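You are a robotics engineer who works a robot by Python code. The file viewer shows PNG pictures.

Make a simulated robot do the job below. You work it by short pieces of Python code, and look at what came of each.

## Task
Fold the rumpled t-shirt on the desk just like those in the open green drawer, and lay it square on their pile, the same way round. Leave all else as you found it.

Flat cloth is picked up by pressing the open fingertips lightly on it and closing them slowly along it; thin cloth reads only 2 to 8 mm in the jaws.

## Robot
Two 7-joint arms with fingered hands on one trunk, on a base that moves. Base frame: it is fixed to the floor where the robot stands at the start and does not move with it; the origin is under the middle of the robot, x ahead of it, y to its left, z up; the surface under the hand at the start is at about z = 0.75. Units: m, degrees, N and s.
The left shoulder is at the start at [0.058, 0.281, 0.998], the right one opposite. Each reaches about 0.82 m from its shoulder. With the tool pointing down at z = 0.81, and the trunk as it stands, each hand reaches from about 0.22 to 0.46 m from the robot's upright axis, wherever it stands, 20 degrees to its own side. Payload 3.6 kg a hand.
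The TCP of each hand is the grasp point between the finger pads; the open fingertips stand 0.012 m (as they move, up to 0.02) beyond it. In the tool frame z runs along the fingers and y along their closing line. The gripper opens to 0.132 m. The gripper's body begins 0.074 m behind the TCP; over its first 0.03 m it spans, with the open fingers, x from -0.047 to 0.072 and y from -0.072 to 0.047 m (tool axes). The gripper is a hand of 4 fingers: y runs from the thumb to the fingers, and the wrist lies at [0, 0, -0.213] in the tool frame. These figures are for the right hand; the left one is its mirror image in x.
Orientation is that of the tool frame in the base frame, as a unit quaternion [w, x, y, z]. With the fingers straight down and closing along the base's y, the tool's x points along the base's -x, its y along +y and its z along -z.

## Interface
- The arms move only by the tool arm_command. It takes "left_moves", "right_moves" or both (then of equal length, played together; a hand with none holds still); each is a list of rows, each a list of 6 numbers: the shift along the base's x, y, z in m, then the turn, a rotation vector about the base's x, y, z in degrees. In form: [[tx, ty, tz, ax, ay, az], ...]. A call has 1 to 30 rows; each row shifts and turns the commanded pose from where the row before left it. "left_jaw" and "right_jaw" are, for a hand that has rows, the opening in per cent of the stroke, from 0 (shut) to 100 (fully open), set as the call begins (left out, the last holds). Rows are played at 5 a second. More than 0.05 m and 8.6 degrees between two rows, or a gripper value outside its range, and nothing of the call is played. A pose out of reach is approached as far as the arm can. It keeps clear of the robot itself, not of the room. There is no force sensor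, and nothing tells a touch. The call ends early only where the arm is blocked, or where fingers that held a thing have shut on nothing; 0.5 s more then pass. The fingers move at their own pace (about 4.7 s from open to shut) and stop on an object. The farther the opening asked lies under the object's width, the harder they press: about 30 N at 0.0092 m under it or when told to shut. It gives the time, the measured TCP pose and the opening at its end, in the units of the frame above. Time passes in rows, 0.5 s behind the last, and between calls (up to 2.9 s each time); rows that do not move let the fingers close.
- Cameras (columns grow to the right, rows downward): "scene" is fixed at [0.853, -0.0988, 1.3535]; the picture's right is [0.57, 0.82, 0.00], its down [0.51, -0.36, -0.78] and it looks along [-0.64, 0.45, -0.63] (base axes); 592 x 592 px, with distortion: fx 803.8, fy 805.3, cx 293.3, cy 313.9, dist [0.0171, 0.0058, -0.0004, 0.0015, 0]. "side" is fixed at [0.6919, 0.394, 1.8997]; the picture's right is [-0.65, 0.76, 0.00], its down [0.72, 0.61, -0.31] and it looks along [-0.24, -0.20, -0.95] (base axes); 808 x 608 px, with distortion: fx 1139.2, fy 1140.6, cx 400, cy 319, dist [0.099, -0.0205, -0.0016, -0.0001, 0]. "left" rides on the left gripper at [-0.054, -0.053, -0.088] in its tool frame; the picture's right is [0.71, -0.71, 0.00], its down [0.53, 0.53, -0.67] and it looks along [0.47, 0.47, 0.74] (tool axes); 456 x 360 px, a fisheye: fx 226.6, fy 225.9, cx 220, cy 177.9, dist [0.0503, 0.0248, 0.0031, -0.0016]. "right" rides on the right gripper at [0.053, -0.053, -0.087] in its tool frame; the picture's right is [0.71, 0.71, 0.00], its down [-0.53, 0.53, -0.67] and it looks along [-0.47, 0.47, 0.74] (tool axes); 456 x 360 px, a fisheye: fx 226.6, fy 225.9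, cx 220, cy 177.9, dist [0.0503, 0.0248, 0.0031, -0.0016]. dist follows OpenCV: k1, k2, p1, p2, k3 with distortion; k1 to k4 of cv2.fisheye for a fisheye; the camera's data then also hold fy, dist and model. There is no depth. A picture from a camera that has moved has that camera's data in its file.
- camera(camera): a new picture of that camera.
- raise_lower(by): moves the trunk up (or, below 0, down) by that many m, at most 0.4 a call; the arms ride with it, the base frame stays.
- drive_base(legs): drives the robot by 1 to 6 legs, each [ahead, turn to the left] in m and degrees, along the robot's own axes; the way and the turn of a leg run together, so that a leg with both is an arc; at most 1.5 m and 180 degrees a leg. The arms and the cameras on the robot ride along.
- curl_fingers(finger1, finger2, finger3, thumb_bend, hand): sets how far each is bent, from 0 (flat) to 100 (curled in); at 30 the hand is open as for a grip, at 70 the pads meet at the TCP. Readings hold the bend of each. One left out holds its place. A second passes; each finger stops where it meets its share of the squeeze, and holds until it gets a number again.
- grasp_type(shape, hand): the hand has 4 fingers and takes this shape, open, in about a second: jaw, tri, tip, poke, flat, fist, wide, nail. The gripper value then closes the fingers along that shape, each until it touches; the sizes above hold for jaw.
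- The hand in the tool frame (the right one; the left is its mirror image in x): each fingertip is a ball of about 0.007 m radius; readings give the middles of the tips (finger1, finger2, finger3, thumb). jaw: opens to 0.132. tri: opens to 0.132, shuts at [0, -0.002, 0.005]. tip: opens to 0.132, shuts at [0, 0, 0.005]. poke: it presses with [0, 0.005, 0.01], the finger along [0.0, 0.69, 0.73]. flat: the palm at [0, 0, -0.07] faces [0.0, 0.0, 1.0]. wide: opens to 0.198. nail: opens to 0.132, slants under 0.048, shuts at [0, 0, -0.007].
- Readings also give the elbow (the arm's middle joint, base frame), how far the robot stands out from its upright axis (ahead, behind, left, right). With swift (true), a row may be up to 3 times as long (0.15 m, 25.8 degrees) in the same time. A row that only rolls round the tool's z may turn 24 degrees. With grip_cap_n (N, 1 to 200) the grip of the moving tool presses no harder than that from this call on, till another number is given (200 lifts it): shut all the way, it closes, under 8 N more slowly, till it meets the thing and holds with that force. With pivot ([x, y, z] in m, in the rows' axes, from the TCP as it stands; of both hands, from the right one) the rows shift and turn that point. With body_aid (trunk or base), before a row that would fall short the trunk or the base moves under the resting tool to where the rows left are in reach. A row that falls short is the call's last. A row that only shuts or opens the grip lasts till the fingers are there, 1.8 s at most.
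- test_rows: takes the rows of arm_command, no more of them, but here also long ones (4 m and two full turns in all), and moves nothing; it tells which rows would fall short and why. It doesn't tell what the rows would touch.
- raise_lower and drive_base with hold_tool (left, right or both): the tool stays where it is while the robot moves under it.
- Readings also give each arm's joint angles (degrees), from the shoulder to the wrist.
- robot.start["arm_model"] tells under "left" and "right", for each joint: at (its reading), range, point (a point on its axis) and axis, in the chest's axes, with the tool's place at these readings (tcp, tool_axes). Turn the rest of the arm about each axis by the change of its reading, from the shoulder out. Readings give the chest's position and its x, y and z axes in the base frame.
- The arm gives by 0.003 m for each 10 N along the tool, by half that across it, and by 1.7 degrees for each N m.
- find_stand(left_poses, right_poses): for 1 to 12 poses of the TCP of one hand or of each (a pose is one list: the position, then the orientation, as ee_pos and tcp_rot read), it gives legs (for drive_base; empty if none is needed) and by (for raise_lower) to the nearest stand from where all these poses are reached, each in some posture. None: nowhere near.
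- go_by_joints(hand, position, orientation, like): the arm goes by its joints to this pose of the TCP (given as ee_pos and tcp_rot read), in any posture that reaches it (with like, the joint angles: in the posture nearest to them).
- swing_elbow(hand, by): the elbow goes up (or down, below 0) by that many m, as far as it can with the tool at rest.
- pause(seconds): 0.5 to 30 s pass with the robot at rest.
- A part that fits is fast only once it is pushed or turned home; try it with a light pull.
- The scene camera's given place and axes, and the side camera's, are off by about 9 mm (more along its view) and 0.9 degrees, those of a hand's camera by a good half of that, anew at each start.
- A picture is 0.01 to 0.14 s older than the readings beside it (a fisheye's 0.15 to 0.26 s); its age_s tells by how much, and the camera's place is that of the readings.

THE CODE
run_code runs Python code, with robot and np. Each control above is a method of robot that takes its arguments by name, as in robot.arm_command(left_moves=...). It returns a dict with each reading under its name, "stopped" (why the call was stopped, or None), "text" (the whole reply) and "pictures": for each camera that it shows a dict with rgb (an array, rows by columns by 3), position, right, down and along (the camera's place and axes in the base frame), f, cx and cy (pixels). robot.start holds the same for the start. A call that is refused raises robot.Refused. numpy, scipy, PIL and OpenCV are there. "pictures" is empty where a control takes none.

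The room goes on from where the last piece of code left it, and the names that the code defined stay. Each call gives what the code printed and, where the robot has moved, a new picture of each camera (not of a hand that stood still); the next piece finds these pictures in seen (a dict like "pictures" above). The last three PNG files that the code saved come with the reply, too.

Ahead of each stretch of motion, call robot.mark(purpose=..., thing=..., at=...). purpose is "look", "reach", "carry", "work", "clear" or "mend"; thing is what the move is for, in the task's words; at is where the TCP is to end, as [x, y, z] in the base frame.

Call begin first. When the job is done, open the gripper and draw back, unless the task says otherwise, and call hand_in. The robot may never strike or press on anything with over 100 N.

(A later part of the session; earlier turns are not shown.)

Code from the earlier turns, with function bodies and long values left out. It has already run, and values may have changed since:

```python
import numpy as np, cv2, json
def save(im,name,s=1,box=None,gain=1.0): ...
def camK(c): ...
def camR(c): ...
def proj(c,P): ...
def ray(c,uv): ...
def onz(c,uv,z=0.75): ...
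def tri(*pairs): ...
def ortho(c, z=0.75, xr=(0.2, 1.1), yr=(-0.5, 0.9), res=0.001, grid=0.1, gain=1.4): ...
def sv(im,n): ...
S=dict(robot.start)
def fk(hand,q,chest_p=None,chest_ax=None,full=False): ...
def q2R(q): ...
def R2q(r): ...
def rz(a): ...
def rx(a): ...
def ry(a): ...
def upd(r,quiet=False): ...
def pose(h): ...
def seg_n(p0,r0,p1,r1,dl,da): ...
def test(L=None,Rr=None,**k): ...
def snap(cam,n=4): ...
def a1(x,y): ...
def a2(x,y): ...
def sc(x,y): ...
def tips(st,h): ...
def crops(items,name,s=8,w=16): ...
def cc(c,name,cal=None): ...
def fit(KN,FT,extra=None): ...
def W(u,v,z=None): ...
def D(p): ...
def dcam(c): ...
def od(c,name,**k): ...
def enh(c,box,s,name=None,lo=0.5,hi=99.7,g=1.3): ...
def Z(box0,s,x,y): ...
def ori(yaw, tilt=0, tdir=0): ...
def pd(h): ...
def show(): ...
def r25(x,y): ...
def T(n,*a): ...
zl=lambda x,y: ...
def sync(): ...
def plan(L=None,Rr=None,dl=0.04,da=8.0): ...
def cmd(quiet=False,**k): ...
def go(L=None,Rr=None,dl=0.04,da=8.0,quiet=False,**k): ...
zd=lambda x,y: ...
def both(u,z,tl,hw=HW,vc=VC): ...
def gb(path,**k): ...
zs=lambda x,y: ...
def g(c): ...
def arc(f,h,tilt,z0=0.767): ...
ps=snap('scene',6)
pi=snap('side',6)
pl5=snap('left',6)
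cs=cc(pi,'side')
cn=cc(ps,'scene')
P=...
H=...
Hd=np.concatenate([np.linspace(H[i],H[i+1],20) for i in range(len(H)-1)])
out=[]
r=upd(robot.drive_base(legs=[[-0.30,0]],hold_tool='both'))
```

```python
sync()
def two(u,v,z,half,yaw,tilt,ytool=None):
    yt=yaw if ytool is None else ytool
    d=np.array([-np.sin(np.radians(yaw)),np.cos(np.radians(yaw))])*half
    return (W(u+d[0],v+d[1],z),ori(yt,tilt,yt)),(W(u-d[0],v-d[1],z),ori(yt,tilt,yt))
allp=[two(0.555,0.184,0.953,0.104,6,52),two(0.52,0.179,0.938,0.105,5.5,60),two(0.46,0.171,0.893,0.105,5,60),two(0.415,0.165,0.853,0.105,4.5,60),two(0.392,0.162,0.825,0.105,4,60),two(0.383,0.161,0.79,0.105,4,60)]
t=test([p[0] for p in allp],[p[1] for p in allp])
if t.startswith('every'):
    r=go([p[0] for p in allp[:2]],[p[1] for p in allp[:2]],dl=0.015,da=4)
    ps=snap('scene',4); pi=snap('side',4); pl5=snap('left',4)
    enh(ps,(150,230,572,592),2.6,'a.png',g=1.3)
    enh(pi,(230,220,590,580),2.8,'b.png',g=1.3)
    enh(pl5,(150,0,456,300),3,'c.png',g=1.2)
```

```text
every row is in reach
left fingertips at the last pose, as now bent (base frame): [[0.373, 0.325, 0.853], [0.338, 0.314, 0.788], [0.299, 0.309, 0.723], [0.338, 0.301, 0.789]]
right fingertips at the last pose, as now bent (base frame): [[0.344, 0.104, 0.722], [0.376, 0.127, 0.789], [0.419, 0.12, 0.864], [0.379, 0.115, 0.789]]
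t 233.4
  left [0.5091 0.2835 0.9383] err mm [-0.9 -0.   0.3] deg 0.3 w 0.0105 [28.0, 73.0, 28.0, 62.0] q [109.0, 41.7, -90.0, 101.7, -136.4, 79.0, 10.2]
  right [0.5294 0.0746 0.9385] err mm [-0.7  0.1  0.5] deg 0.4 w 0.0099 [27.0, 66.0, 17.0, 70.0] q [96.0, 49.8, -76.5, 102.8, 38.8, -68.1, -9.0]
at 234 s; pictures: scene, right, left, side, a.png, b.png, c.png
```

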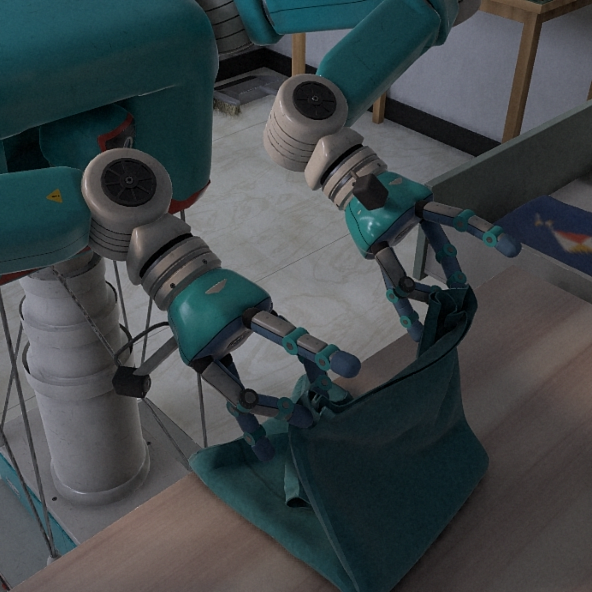

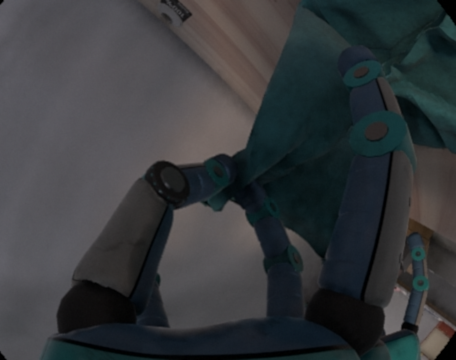

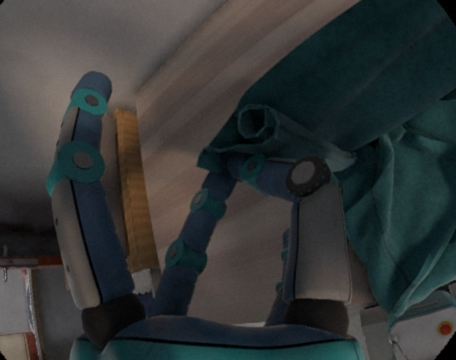

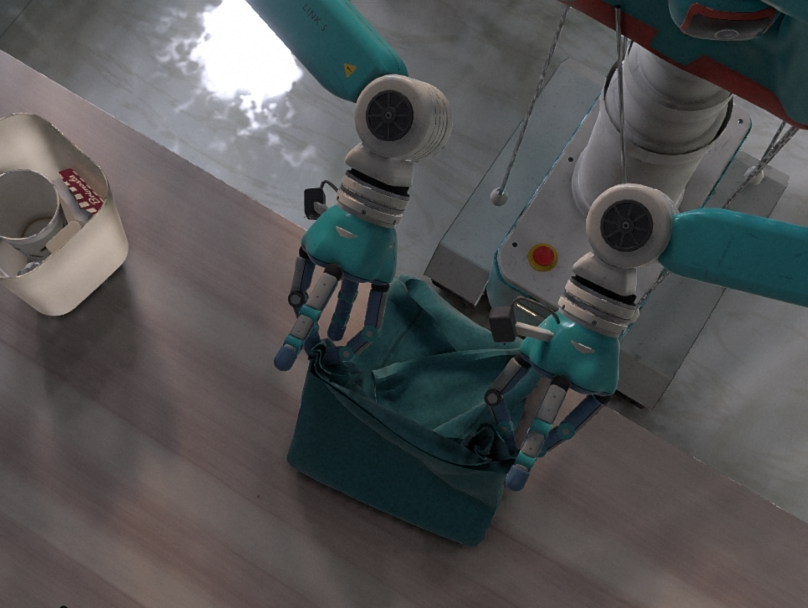

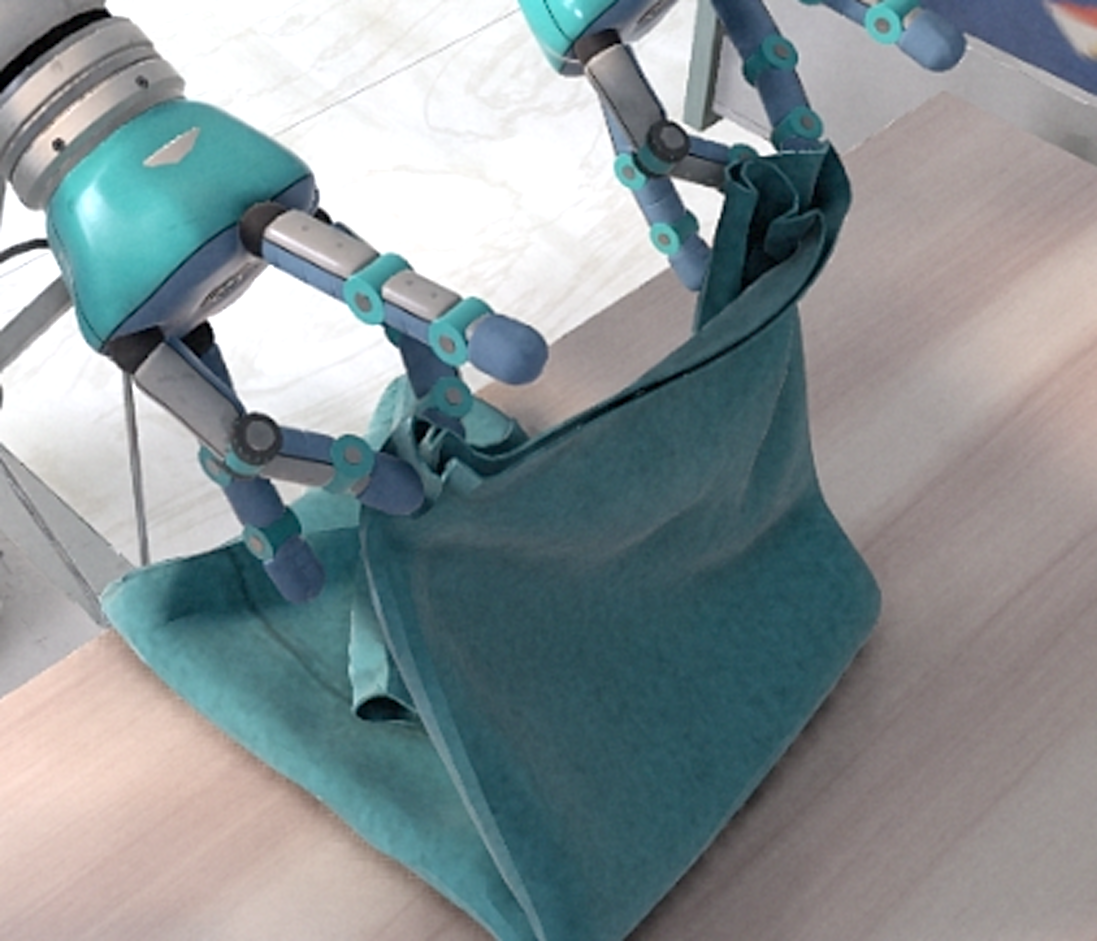

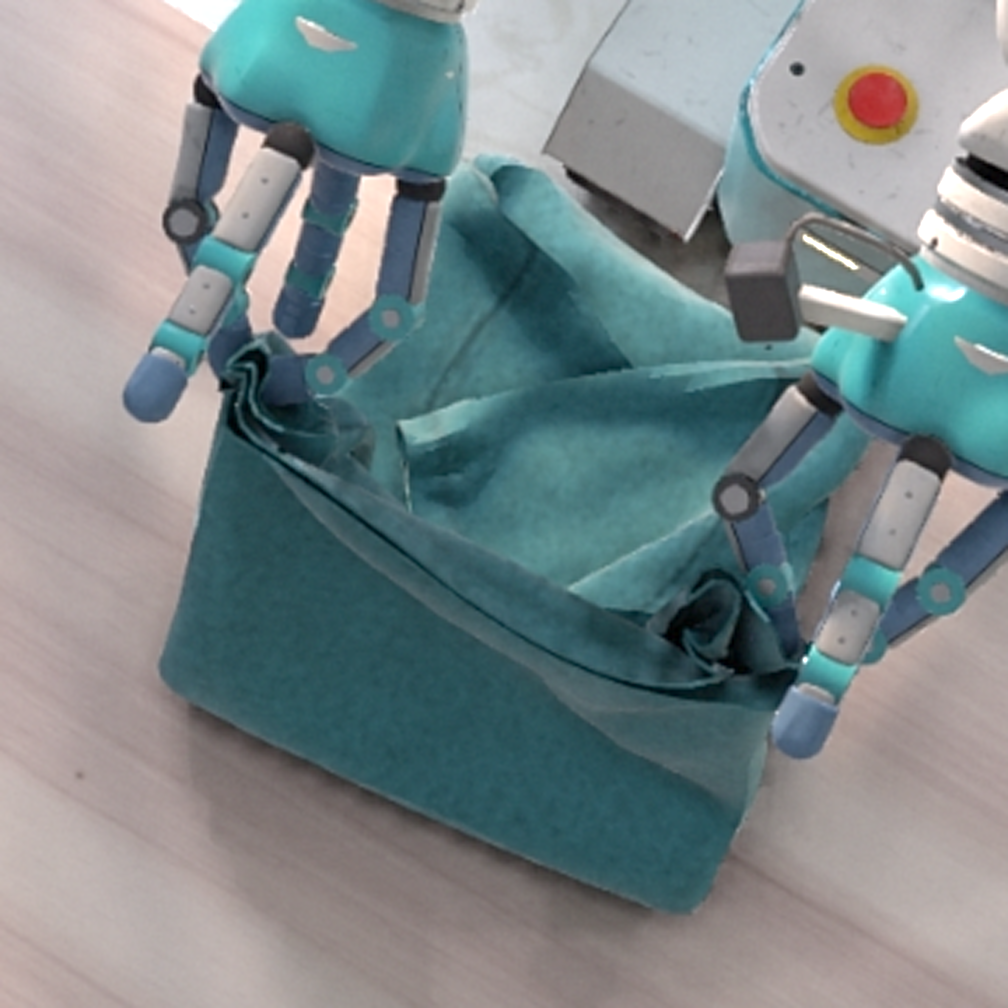

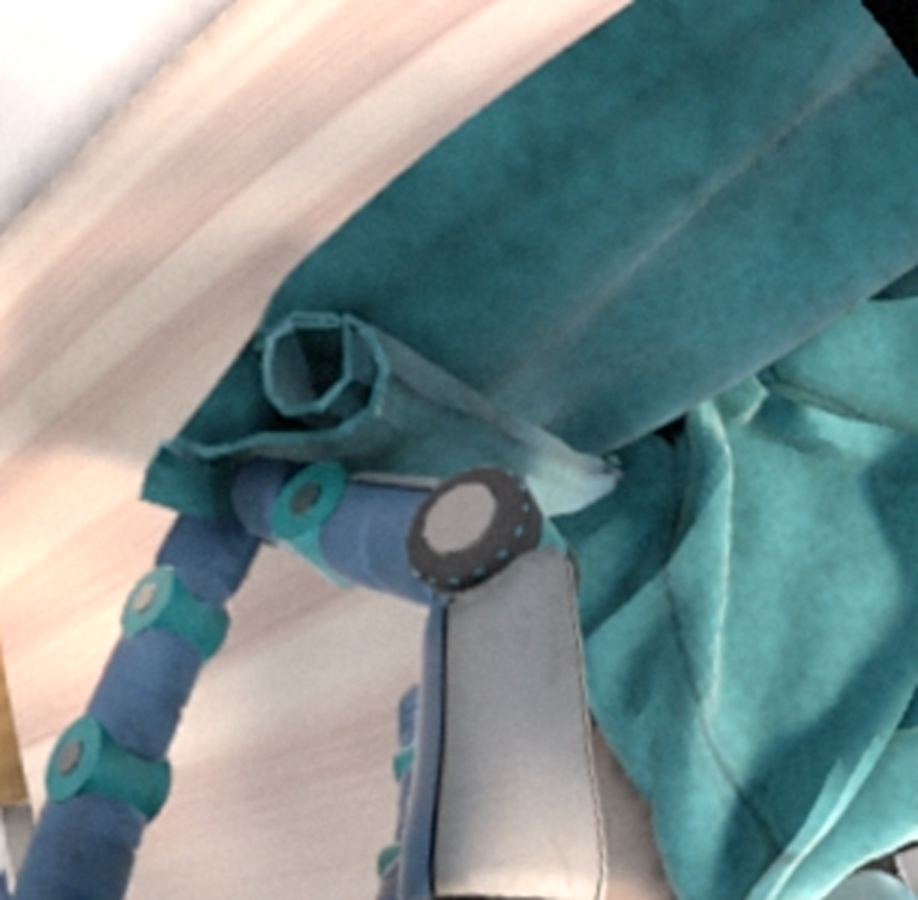

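```python
r=go([p[0] for p in allp[2:5]],[p[1] for p in allp[2:5]],dl=0.015,da=4)
ps=snap('scene',4); pi=snap('side',4); pl5=snap('left',4)
enh(ps,(110,260,532,592),2.6,'a.png',g=1.3)
sv(od(pi,'side',z=0.762,xr=(0.30,0.66),yr=(0.0,0.34),res=0.0004,gain=1.7,grid=0.05),'b.png')
show()
```

```text
t 237.3
  left [0.3838 0.2677 0.8252] err mm [-0.9  1.   0.2] deg 0.3 w 0.0105 [28.0, 73.0, 28.0, 62.0] q [100.9, 33.8, -97.0, 123.0, -147.8, 97.6, 32.3]
  right [0.3988 0.0569 0.825 ] err mm [-0.5 -0.3 -0. ] deg 0.3 w 0.0099 [27.0, 66.0, 17.0, 70.0] q [82.7, 51.9, -83.7, 130.8, 18.1, -86.4, 10.6]
left [0.3838 0.2677 0.8252] w 0.0105 [28.0, 73.0, 28.0, 62.0] [[0.425, 0.271, 0.888], [0.389, 0.264, 0.824], [0.35, 0.266, 0.758], [0.387, 0.251, 0.824]]
right [0.3988 0.0569 0.825 ] w 0.0099 [27.0, 66.0, 17.0, 70.0] [[0.364, 0.054, 0.758], [0.4, 0.073, 0.824], [0.441, 0.059, 0.899], [0.401, 0.06, 0.823]]
at 239 s; pictures: scene, right, left, side, a.png, b.png
```

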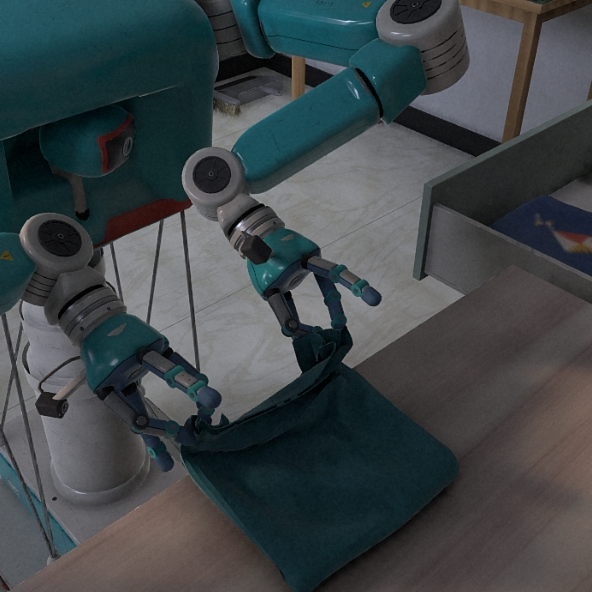

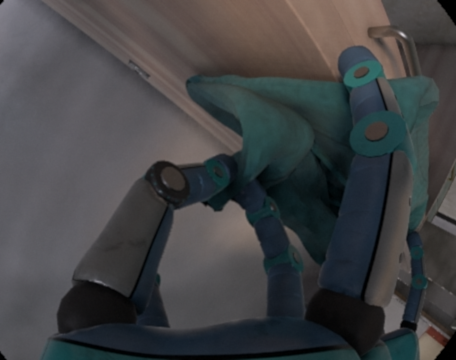

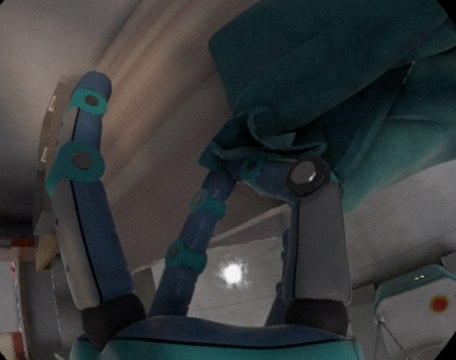

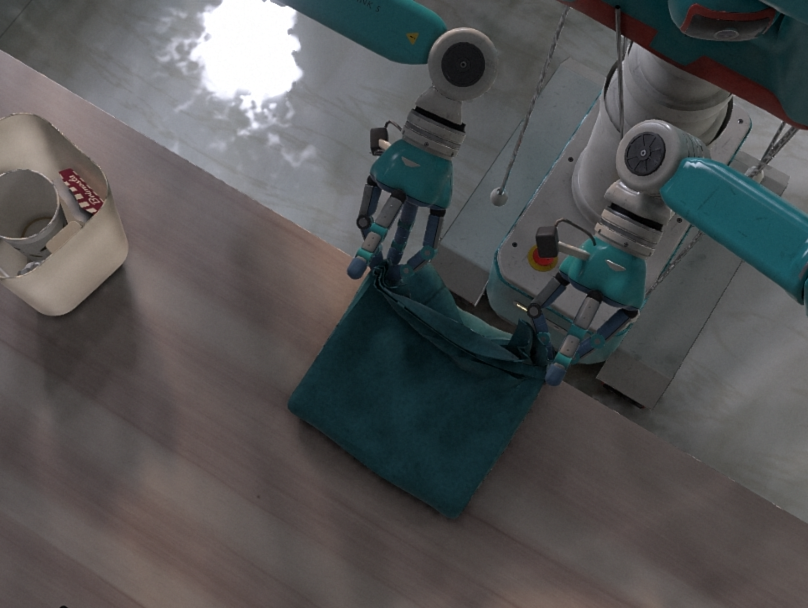

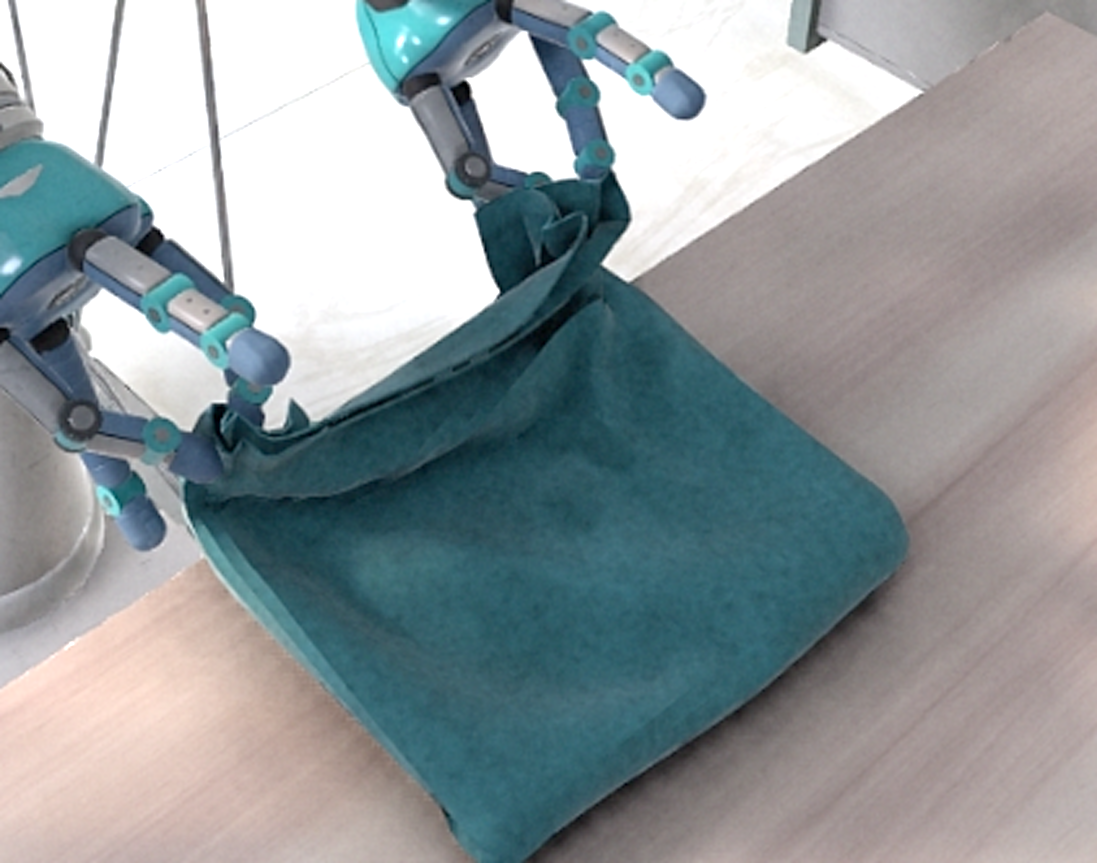

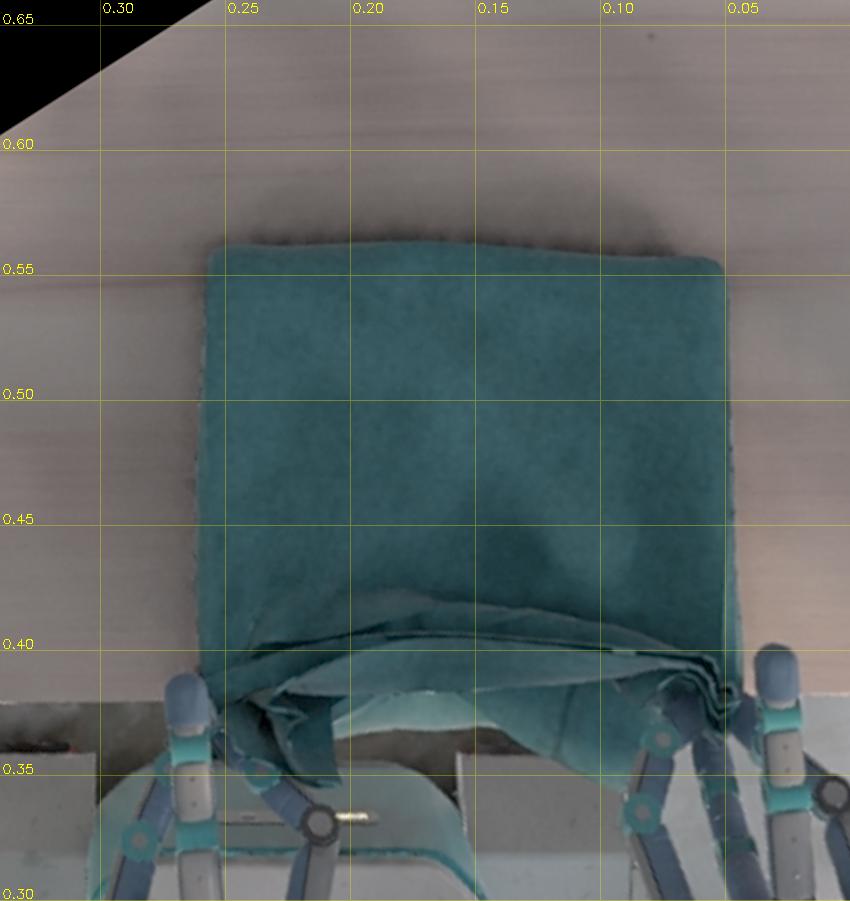

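```python
pr5=snap('right',6); pl5=snap('left',6)
enh(pr5,(160,0,456,300),3.4,'a.png',g=1.3)
enh(pl5,(170,0,456,300),3.4,'b.png',g=1.3)
enh(pi,(330,230,590,430),4.5,'c.png',g=1.3)
print(D(cc(pr5,'right')['position']),D(cc(pl5,'left')['position']))
```

```text
[0.3059945  0.00245014 0.82453075] [0.34149156 0.20907237 0.91499844]
at 239 s; pictures: a.png, b.png, c.png
```

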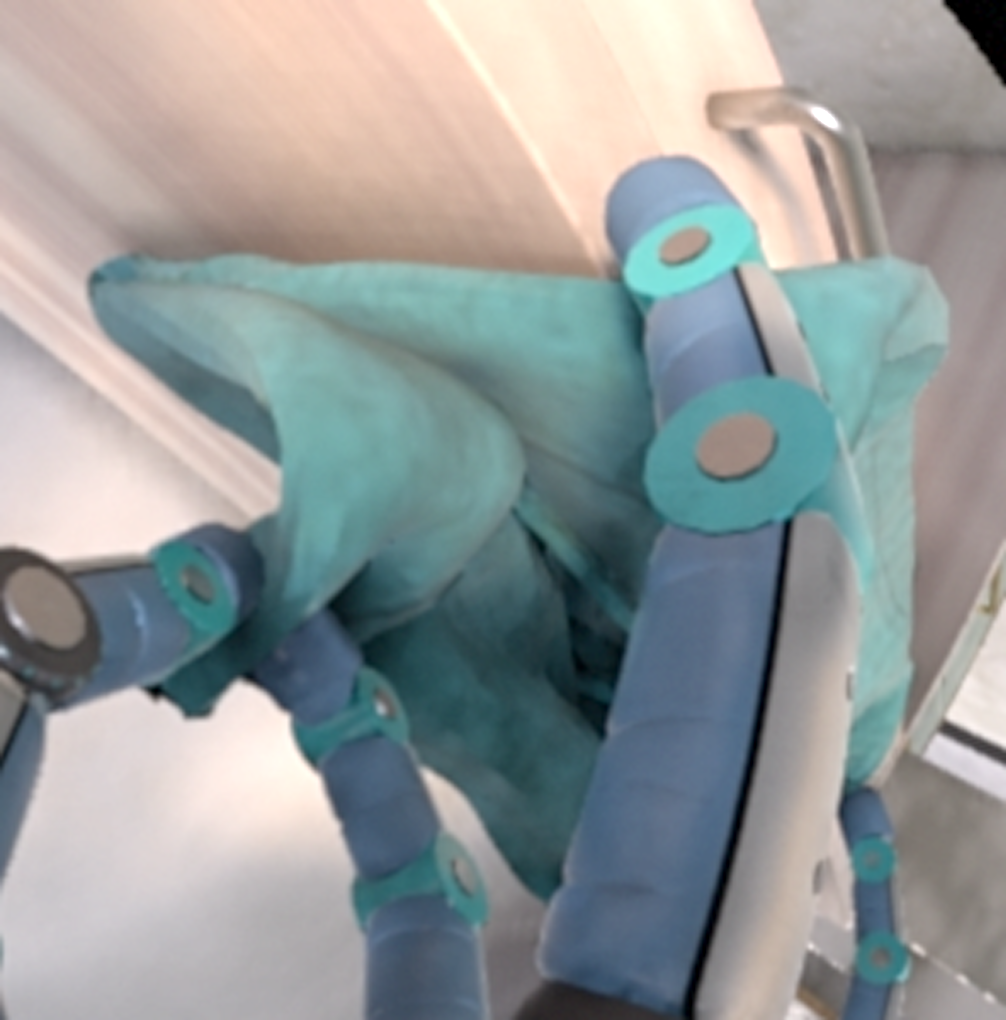

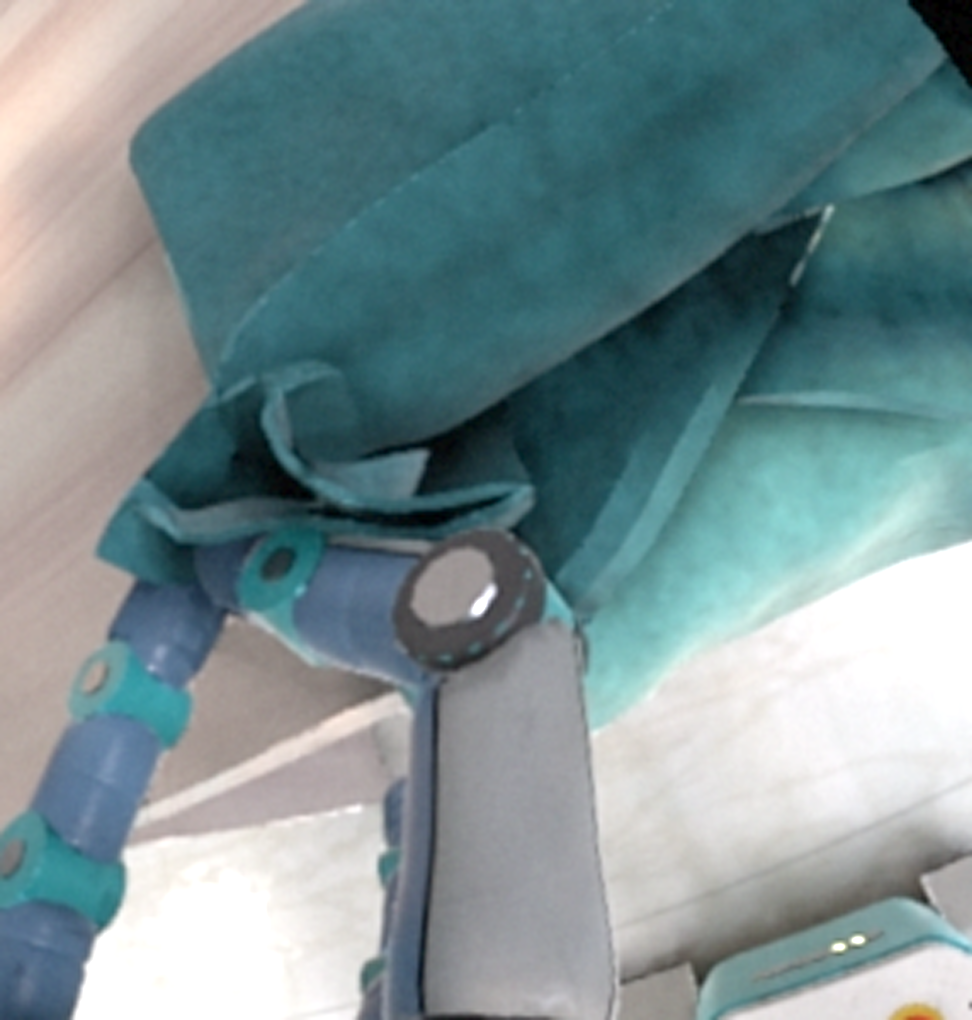

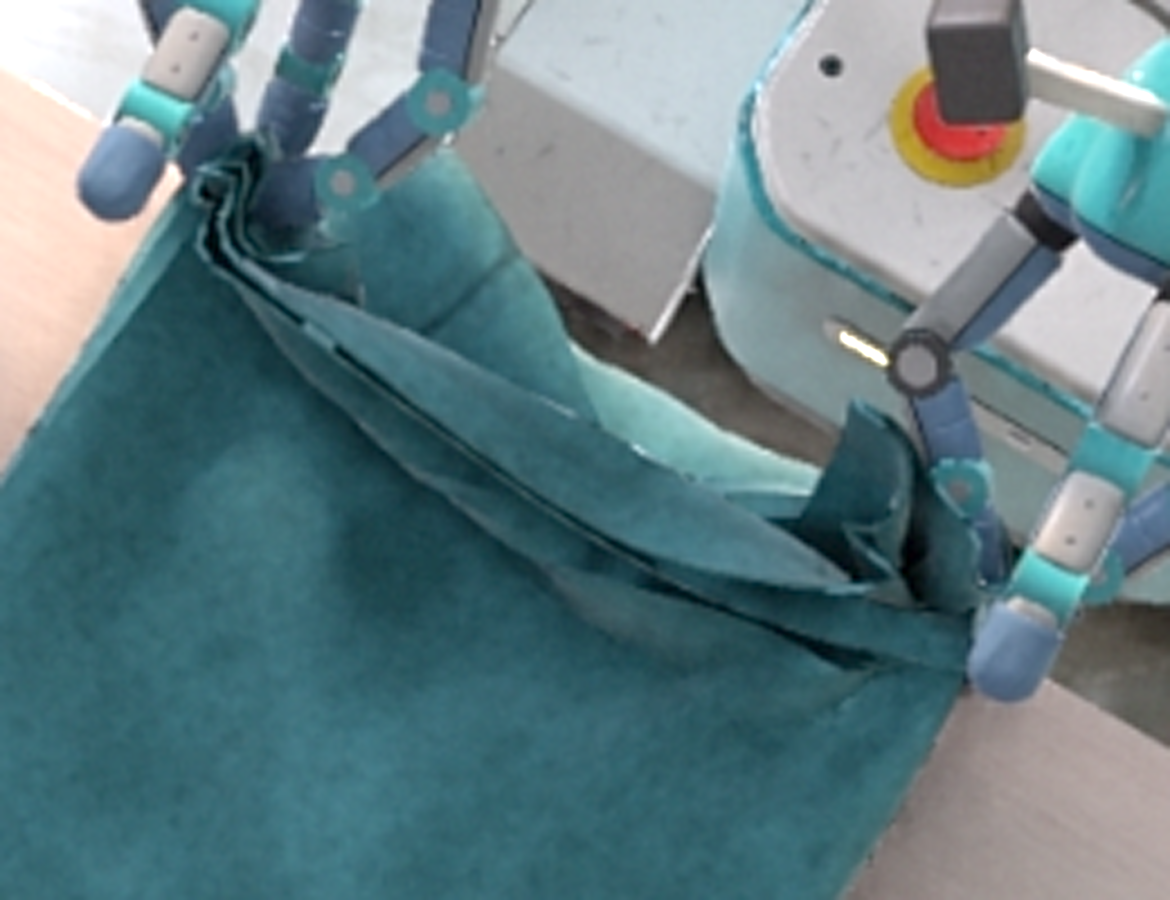

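```python
ps=snap('scene',6); pi=snap('side',6)
cs=cc(pi,'side');cn=cc(ps,'scene');cr=cc(pr5,'right');cl=cc(pl5,'left')
T('R shoulder corner',(cr,(160+935/3.4,285/3.4)),(cs,(330+447/4.5,230+148/4.5)))
T('fold R',(cs,(289,405)),(cn,(297,591)))
T('fold L',(cs,(455,519)),(cn,(459,468)))
# virtual pinhole views from the right camera
def virt(c,target,f=700,w=900,h=700,upv=(0,0,1),g=1.8):
    a=np.array(target)-c['position'];a/=np.linalg.norm(a);r_=np.cross(a,upv);r_/=np.linalg.norm(r_);d=np.cross(a,r_)
    X,Y=np.meshgrid(np.arange(w)-w/2,np.arange(h)-h/2)
    P=c['position']+a+X.reshape(-1,1)/f*r_+Y.reshape(-1,1)/f*d
    u=proj(c,P).astype(np.float32)
    im=cv2.remap(c['rgb'],u[:,0].reshape(h,w),u[:,1].reshape(h,w),cv2.INTER_CUBIC)
    im=(255*(im/255.)**(1/g)).astype(np.uint8)
    def pj(Q):
        q=np.atleast_2d(Q)-c['position'];return np.c_[q@r_/(q@a)*f+w/2,q@d/(q@a)*f+h/2]
    def back(uv):
        v=a+(uv[0]-w/2)/f*r_+(uv[1]-h/2)/f*d
        return proj(c,c['position']+v)[0]
    return im,pj,back
im,pj,back=virt(cr,W(0.385,0.11,0.76),f=600,w=1100,h=800)
for a_,b_ in [((0.378,-0.02,0.754),(0.378,0.4,0.754))]:
    p=pj(np.array([W(*a_),W(*b_)]));cv2.line(im,tuple(p[0].astype(int)),tuple(p[1].astype(int)),(255,255,0),1)
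for v in (0.05,0.1,0.15,0.2,0.25):
    p=pj(W(0.378,v,0.754))[0];cv2.circle(im,tuple(p.astype(int)),3,(255,0,0),-1);cv2.putText(im,str(v),tuple(p.astype(int)),0,0.5,(255,0,0),1)
sv(im,'a.png')
im2,pj2,back2=virt(cl,W(0.375,0.19,0.76),f=800,w=1100,h=800,upv=W(1,0,0))
p=pj2(np.array([W(0.378,0.05,0.754),W(0.378,0.33,0.754)]));cv2.line(im2,tuple(p[0].astype(int)),tuple(p[1].astype(int)),(255,255,0),1)
for v in (0.1,0.15,0.2,0.25):
    p=pj2(W(0.378,v,0.754))[0];cv2.circle(im2,tuple(p.astype(int)),3,(255,0,0),-1);cv2.putText(im2,str(v),tuple(p.astype(int)),0,0.5,(255,0,0),1)
sv(im2,'b.png')
```

```text
R shoulder corner [0.339 0.085 0.738] [0.0041 0.0041]
fold R [0.552 0.053 0.766] [0.0015 0.0015]
fold L [0.561 0.256 0.771] [0.0002 0.0002]
at 239 s; pictures: a.png, b.png
```

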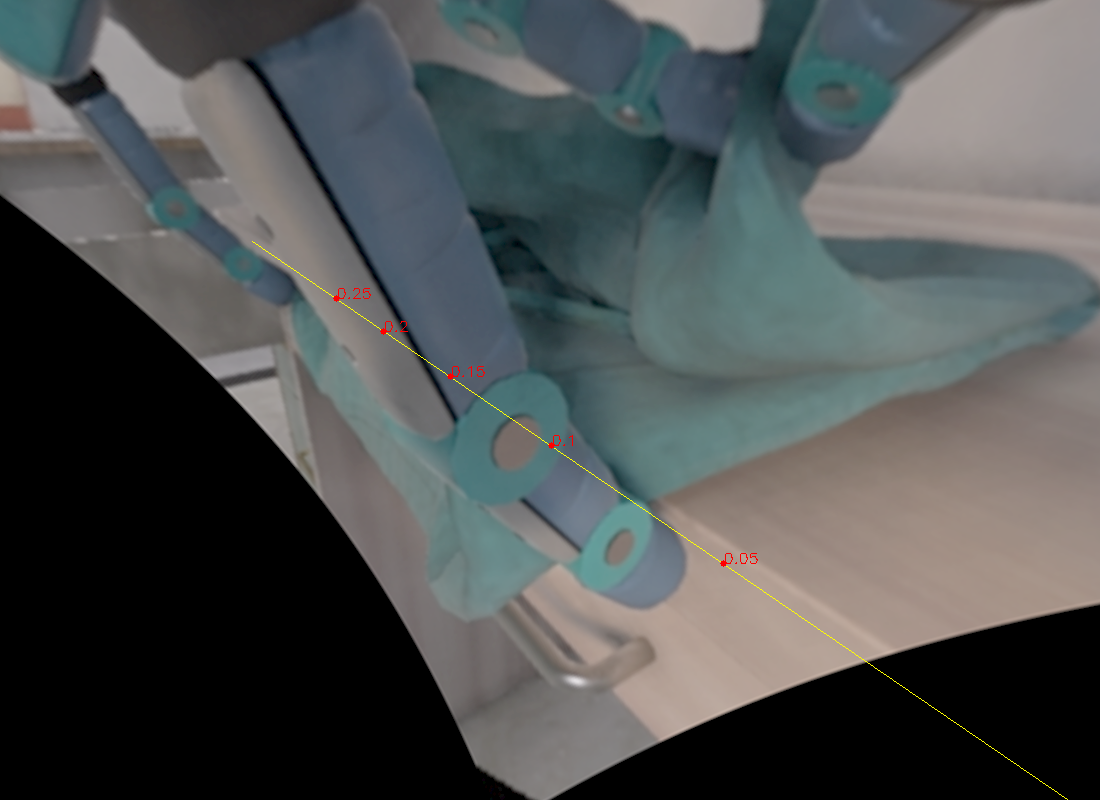

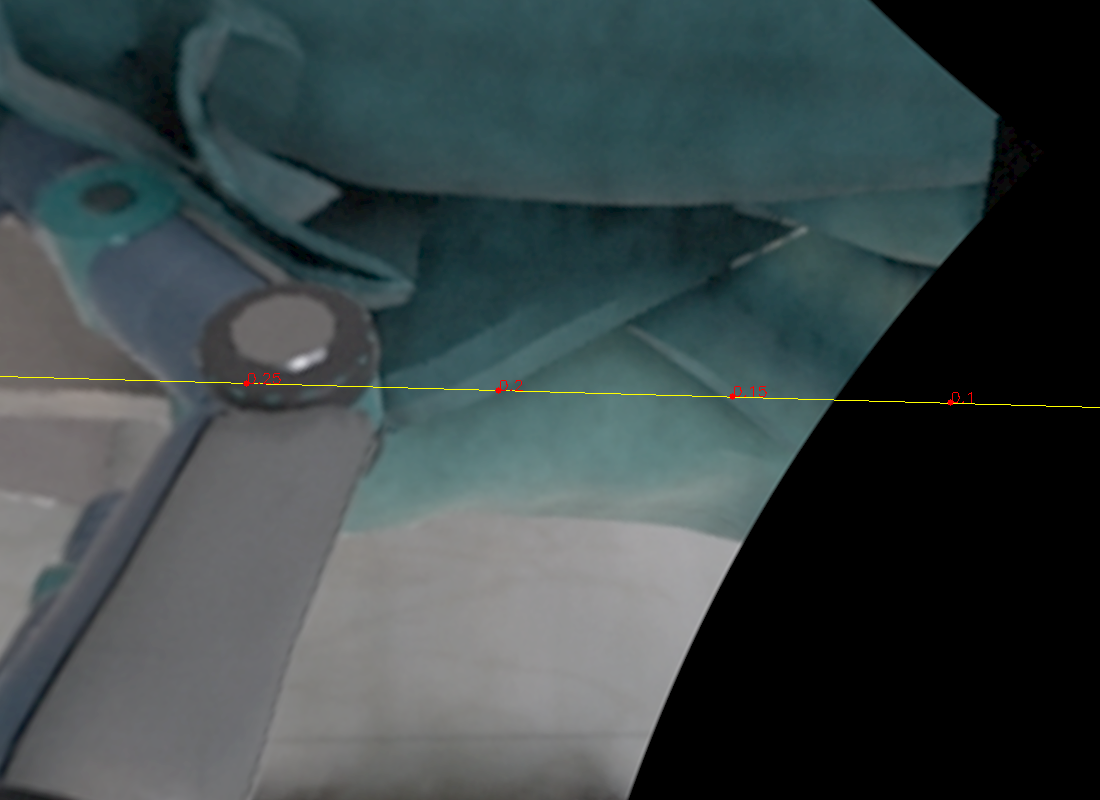

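```python
print({h:[j['range'] for j in robot.start['arm_model'][h]['joints']] if 'joints' in robot.start['arm_model'][h] else robot.start['arm_model'][h] for h in ('left','right')})
Lw=[(W(0.374,0.266,0.802),ori(2,73,2)),(W(0.360,0.264,0.780),ori(0,86,0))]
Rw=[(W(0.379,0.056,0.802),ori(2,73,2)),(W(0.357,0.054,0.780),ori(0,86,0))]
t=test(Lw,Rw)
for rl in (45,-45,135,-135):
    print('left roll',rl); test(Lw+[(W(0.31,0.225,0.76),ori(rl,75,0)),(W(0.36,0.222,0.76),ori(rl,75,0))],Rw+[(W(0.31,0.095,0.76),ori(45,75,0)),(W(0.36,0.098,0.76),ori(45,75,0))])
for rl in (45,-45,135,-135):
    print(rl,'Lcam',D(ori(rl,75,0).apply([-0.054,-0.053,-0.088])).round(3),'Rcam',D(ori(rl,75,0).apply([0.053,-0.053,-0.087])).round(3))
```

```text
{'left': {'at': [39.71, 122.95, -8.93, 127.29, -49.96, 90.73, -52.69], 'range': [[-66.0, 170.0], [-23.0, 147.0], [-147.0, 147.0], [2.0, 144.0], [-164.0, 164.0], [-115.0, 115.0], [-172.0, 172.0]], 'point': [[0.0191, 0.2145, 0.0014], [0.0319, 0.2812, 0.0059], [0.0156, 0.3615, 0.0512], [0.0026, 0.5455, 0.1717], [0.086, 0.5073, 0.2019], [0.2399, 0.388, 0.2234], [0.2465, 0.3878, 0.1688]], 'axis': [[0.0002, -0.9553, -0.2956], [0.7688, -0.1889, 0.611], [0.174, -0.8576, -0.484], [0.4886, 0.5019, -0.7137], [-0.7856, 0.6089, -0.1096], [0.6049, 0.7932, 0.0705], [-0.1198, 0.0032, 0.9928]], 'slides': [False, False, False, False, False, False, False], 'tcp': [0.2654, 0.3873, 0.012], 'tool_axes': [[-0.9928, 0.0037, -0.1198], [0.004, 1.0, -0.0027], [0.1198, -0.0032, -0.9928]]}, 'right': {'at': [123.35, 27.93, -67.66, 89.28, 118.19, -97.79, 2.18], 'range': [[-66.0, 170.0], [-23.0, 147.0], [-147.0, 147.0], [2.0, 144.0], [-164.0, 164.0], [-115.0, 115.0], [-172.0, 172.0]], 'point': [[0.0191, -0.2146, 0.0014], [0.0359, -0.2735, 0.0312], [0.1126, -0.2752, 0.0847], [0.2899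, -0.2503, 0.2132], [0.3088, -0.16, 0.242], [0.2981, 0.0338, 0.268], [0.3046, 0.0339, 0.2134]], 'axis': [[-0.0002, -0.9554, 0.2955], [0.5503, -0.2468, -0.7977], [0.8203, -0.0184, 0.5716], [-0.5682, -0.14, 0.8109], [-0.0548, 0.9897, 0.1325], [0.9921, 0.039, 0.1194], [0.1193, 0.0026, -0.9929]], 'slides': [False, False, False, False, False, False, False], 'tcp': [0.3235, 0.0343, 0.0566], 'tool_axes': [[-0.9929, -0.001, -0.1194], [-0.0013, 1.0, 0.0024], [0.1193, 0.0026, -0.9929]]}}
every row is in reach
left fingertips at the last pose, as now bent (base frame): [[0.326, 0.314, 0.855], [0.323, 0.31, 0.78], [0.316, 0.313, 0.705], [0.321, 0.297, 0.78]]
right fingertips at the last pose, as now bent (base frame): [[0.343, 0.104, 0.704], [0.344, 0.12, 0.78], [0.35, 0.105, 0.865], [0.347, 0.108, 0.78]]
left roll 45
every row is in reach
left fingertips at the last pose, as now bent (base frame): [[0.333, 0.326, 0.811], [0.329, 0.269, 0.762], [0.321, 0.218, 0.708], [0.33, 0.261, 0.771]]
right fingertips at the last pose, as now bent (base frame): [[0.339, 0.094, 0.707], [0.339, 0.159, 0.749], [0.348, 0.21, 0.818], [0.343, 0.151, 0.757]]
left roll -45
every row is in reach
left fingertips at the last pose, as now bent (base frame): [[0.348, 0.221, 0.811], [0.328, 0.269, 0.756], [0.306, 0.323, 0.708], [0.324, 0.26, 0.749]]
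right fingertips at the last pose, as now bent (base frame): [[0.339, 0.094, 0.707], [0.339, 0.159, 0.749], [0.348, 0.21, 0.818], [0.343, 0.151, 0.757]]
left roll 135
left hand would fall short: row 3, 4 (row 3: joint 6, 7 at its end (1 is at the shoulder); short by 0.01 m and 17.0 degrees; another posture of the arm reaches the last pose; with body_aid the robot looks for a place from which the rows are in reach)
left fingertips at the last pose, as now bent (base frame): [[0.306, 0.322, 0.708], [0.328, 0.275, 0.762], [0.348, 0.222, 0.811], [0.326, 0.283, 0.771]]
right fingertips at the last pose, as now bent (base frame): [[0.339, 0.094, 0.707], [0.339, 0.159, 0.749], [0.348, 0.21, 0.818], [0.343, 0.151, 0.757]]
left roll -135
every row is in reach
left fingertips at the last pose, as now bent (base frame): [[0.321, 0.218, 0.708], [0.327, 0.275, 0.756], [0.333, 0.326, 0.811], [0.321, 0.282, 0.749]]
right fingertips at the last pose, as now bent (base frame): [[0.339, 0.094, 0.707], [0.339, 0.159, 0.749], [0.348, 0.21, 0.818], [0.343, 0.151, 0.757]]
45 Lcam [-0.065  0.001  0.096] Rcam [-0.084 -0.075  0.023]
-45 Lcam [-0.085 -0.076  0.023] Rcam [-0.103 -0.    -0.05 ]
135 Lcam [-0.085  0.076  0.022] Rcam [-0.065 -0.     0.095]
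-135 Lcam [-0.105 -0.001 -0.05 ] Rcam [-0.084  0.075  0.023]
at 239 s; pictures: scene, side
```

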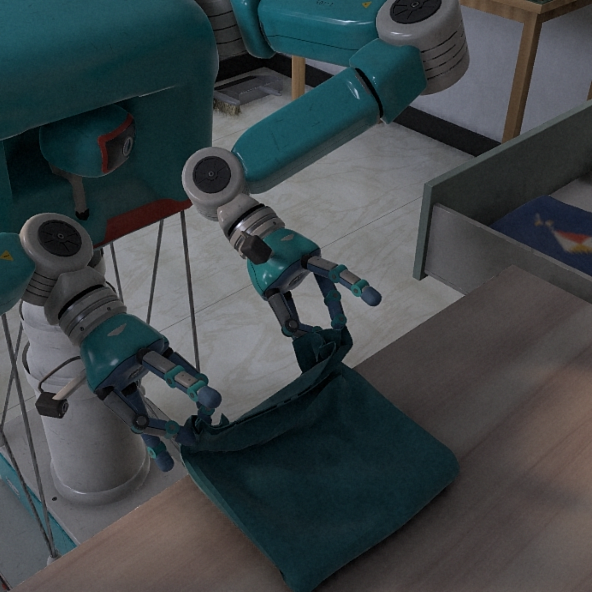

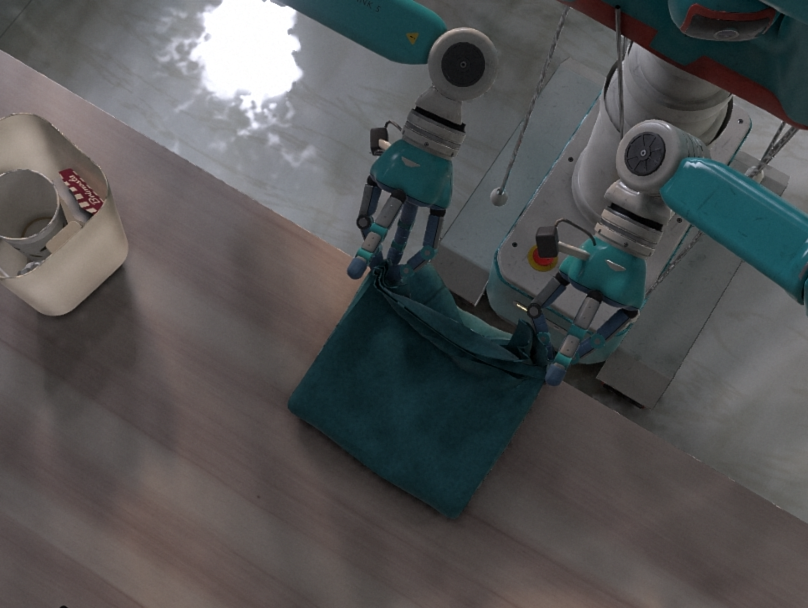

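```python
Lw=[(W(0.375,0.266,0.802),ori(0,73,2)),(W(0.365,0.264,0.784),ori(0,86,0))]
Rw=[(W(0.380,0.056,0.802),ori(0,73,2)),(W(0.363,0.054,0.784),ori(0,86,0))]
r=go(Lw,Rw,dl=0.008,da=3.5)
def views(lz=0.765):
    global ps,pi,pl5,pr5,cs,cn,cl,cr
    ps=snap('scene',5); pi=snap('side',5); pl5=snap('left',4); pr5=snap('right',4)
    cs=cc(pi,'side');cn=cc(ps,'scene');cr=cc(pr5,'right');cl=cc(pl5,'left')
    enh(ps,(120,300,480,592),3,'a.png',g=1.3)
    sv(od(pi,'side',z=lz,xr=(0.28,0.60),yr=(0.0,0.32),res=0.00035,gain=1.7,grid=0.05),'b.png')
    sv(np.hstack([enh(pl5,(130,0,456,330),2.3,g=1.3),enh(pr5,(130,0,456,330),2.3,g=1.3)]),'c.png')
views(); show()
```

```text
t 241.1
  left [0.3642 0.2641 0.784 ] err mm [-0.8  0.1 -0. ] deg 0.2 w 0.0105 [28.0, 74.0, 28.0, 62.0] q [106.5, 11.8, -127.7, 118.0, -163.2, 113.6, 62.9]
  right [0.363  0.0541 0.7837] err mm [ 0.   0.1 -0.3] deg 0.2 w 0.0099 [27.0, 66.0, 17.0, 70.0] q [71.2, 40.5, -101.0, 127.2, -26.7, -106.5, 20.2]
left [0.3642 0.2641 0.784 ] w 0.0105 [28.0, 74.0, 28.0, 62.0] [[0.374, 0.265, 0.859], [0.37, 0.26, 0.785], [0.363, 0.264, 0.709], [0.367, 0.247, 0.784]]
right [0.363  0.0541 0.7837] w 0.0099 [27.0, 66.0, 17.0, 70.0] [[0.361, 0.054, 0.708], [0.365, 0.07, 0.784], [0.369, 0.054, 0.869], [0.366, 0.057, 0.783]]
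at 244 s; pictures: scene, right, left, side, a.png, b.png, c.png
```

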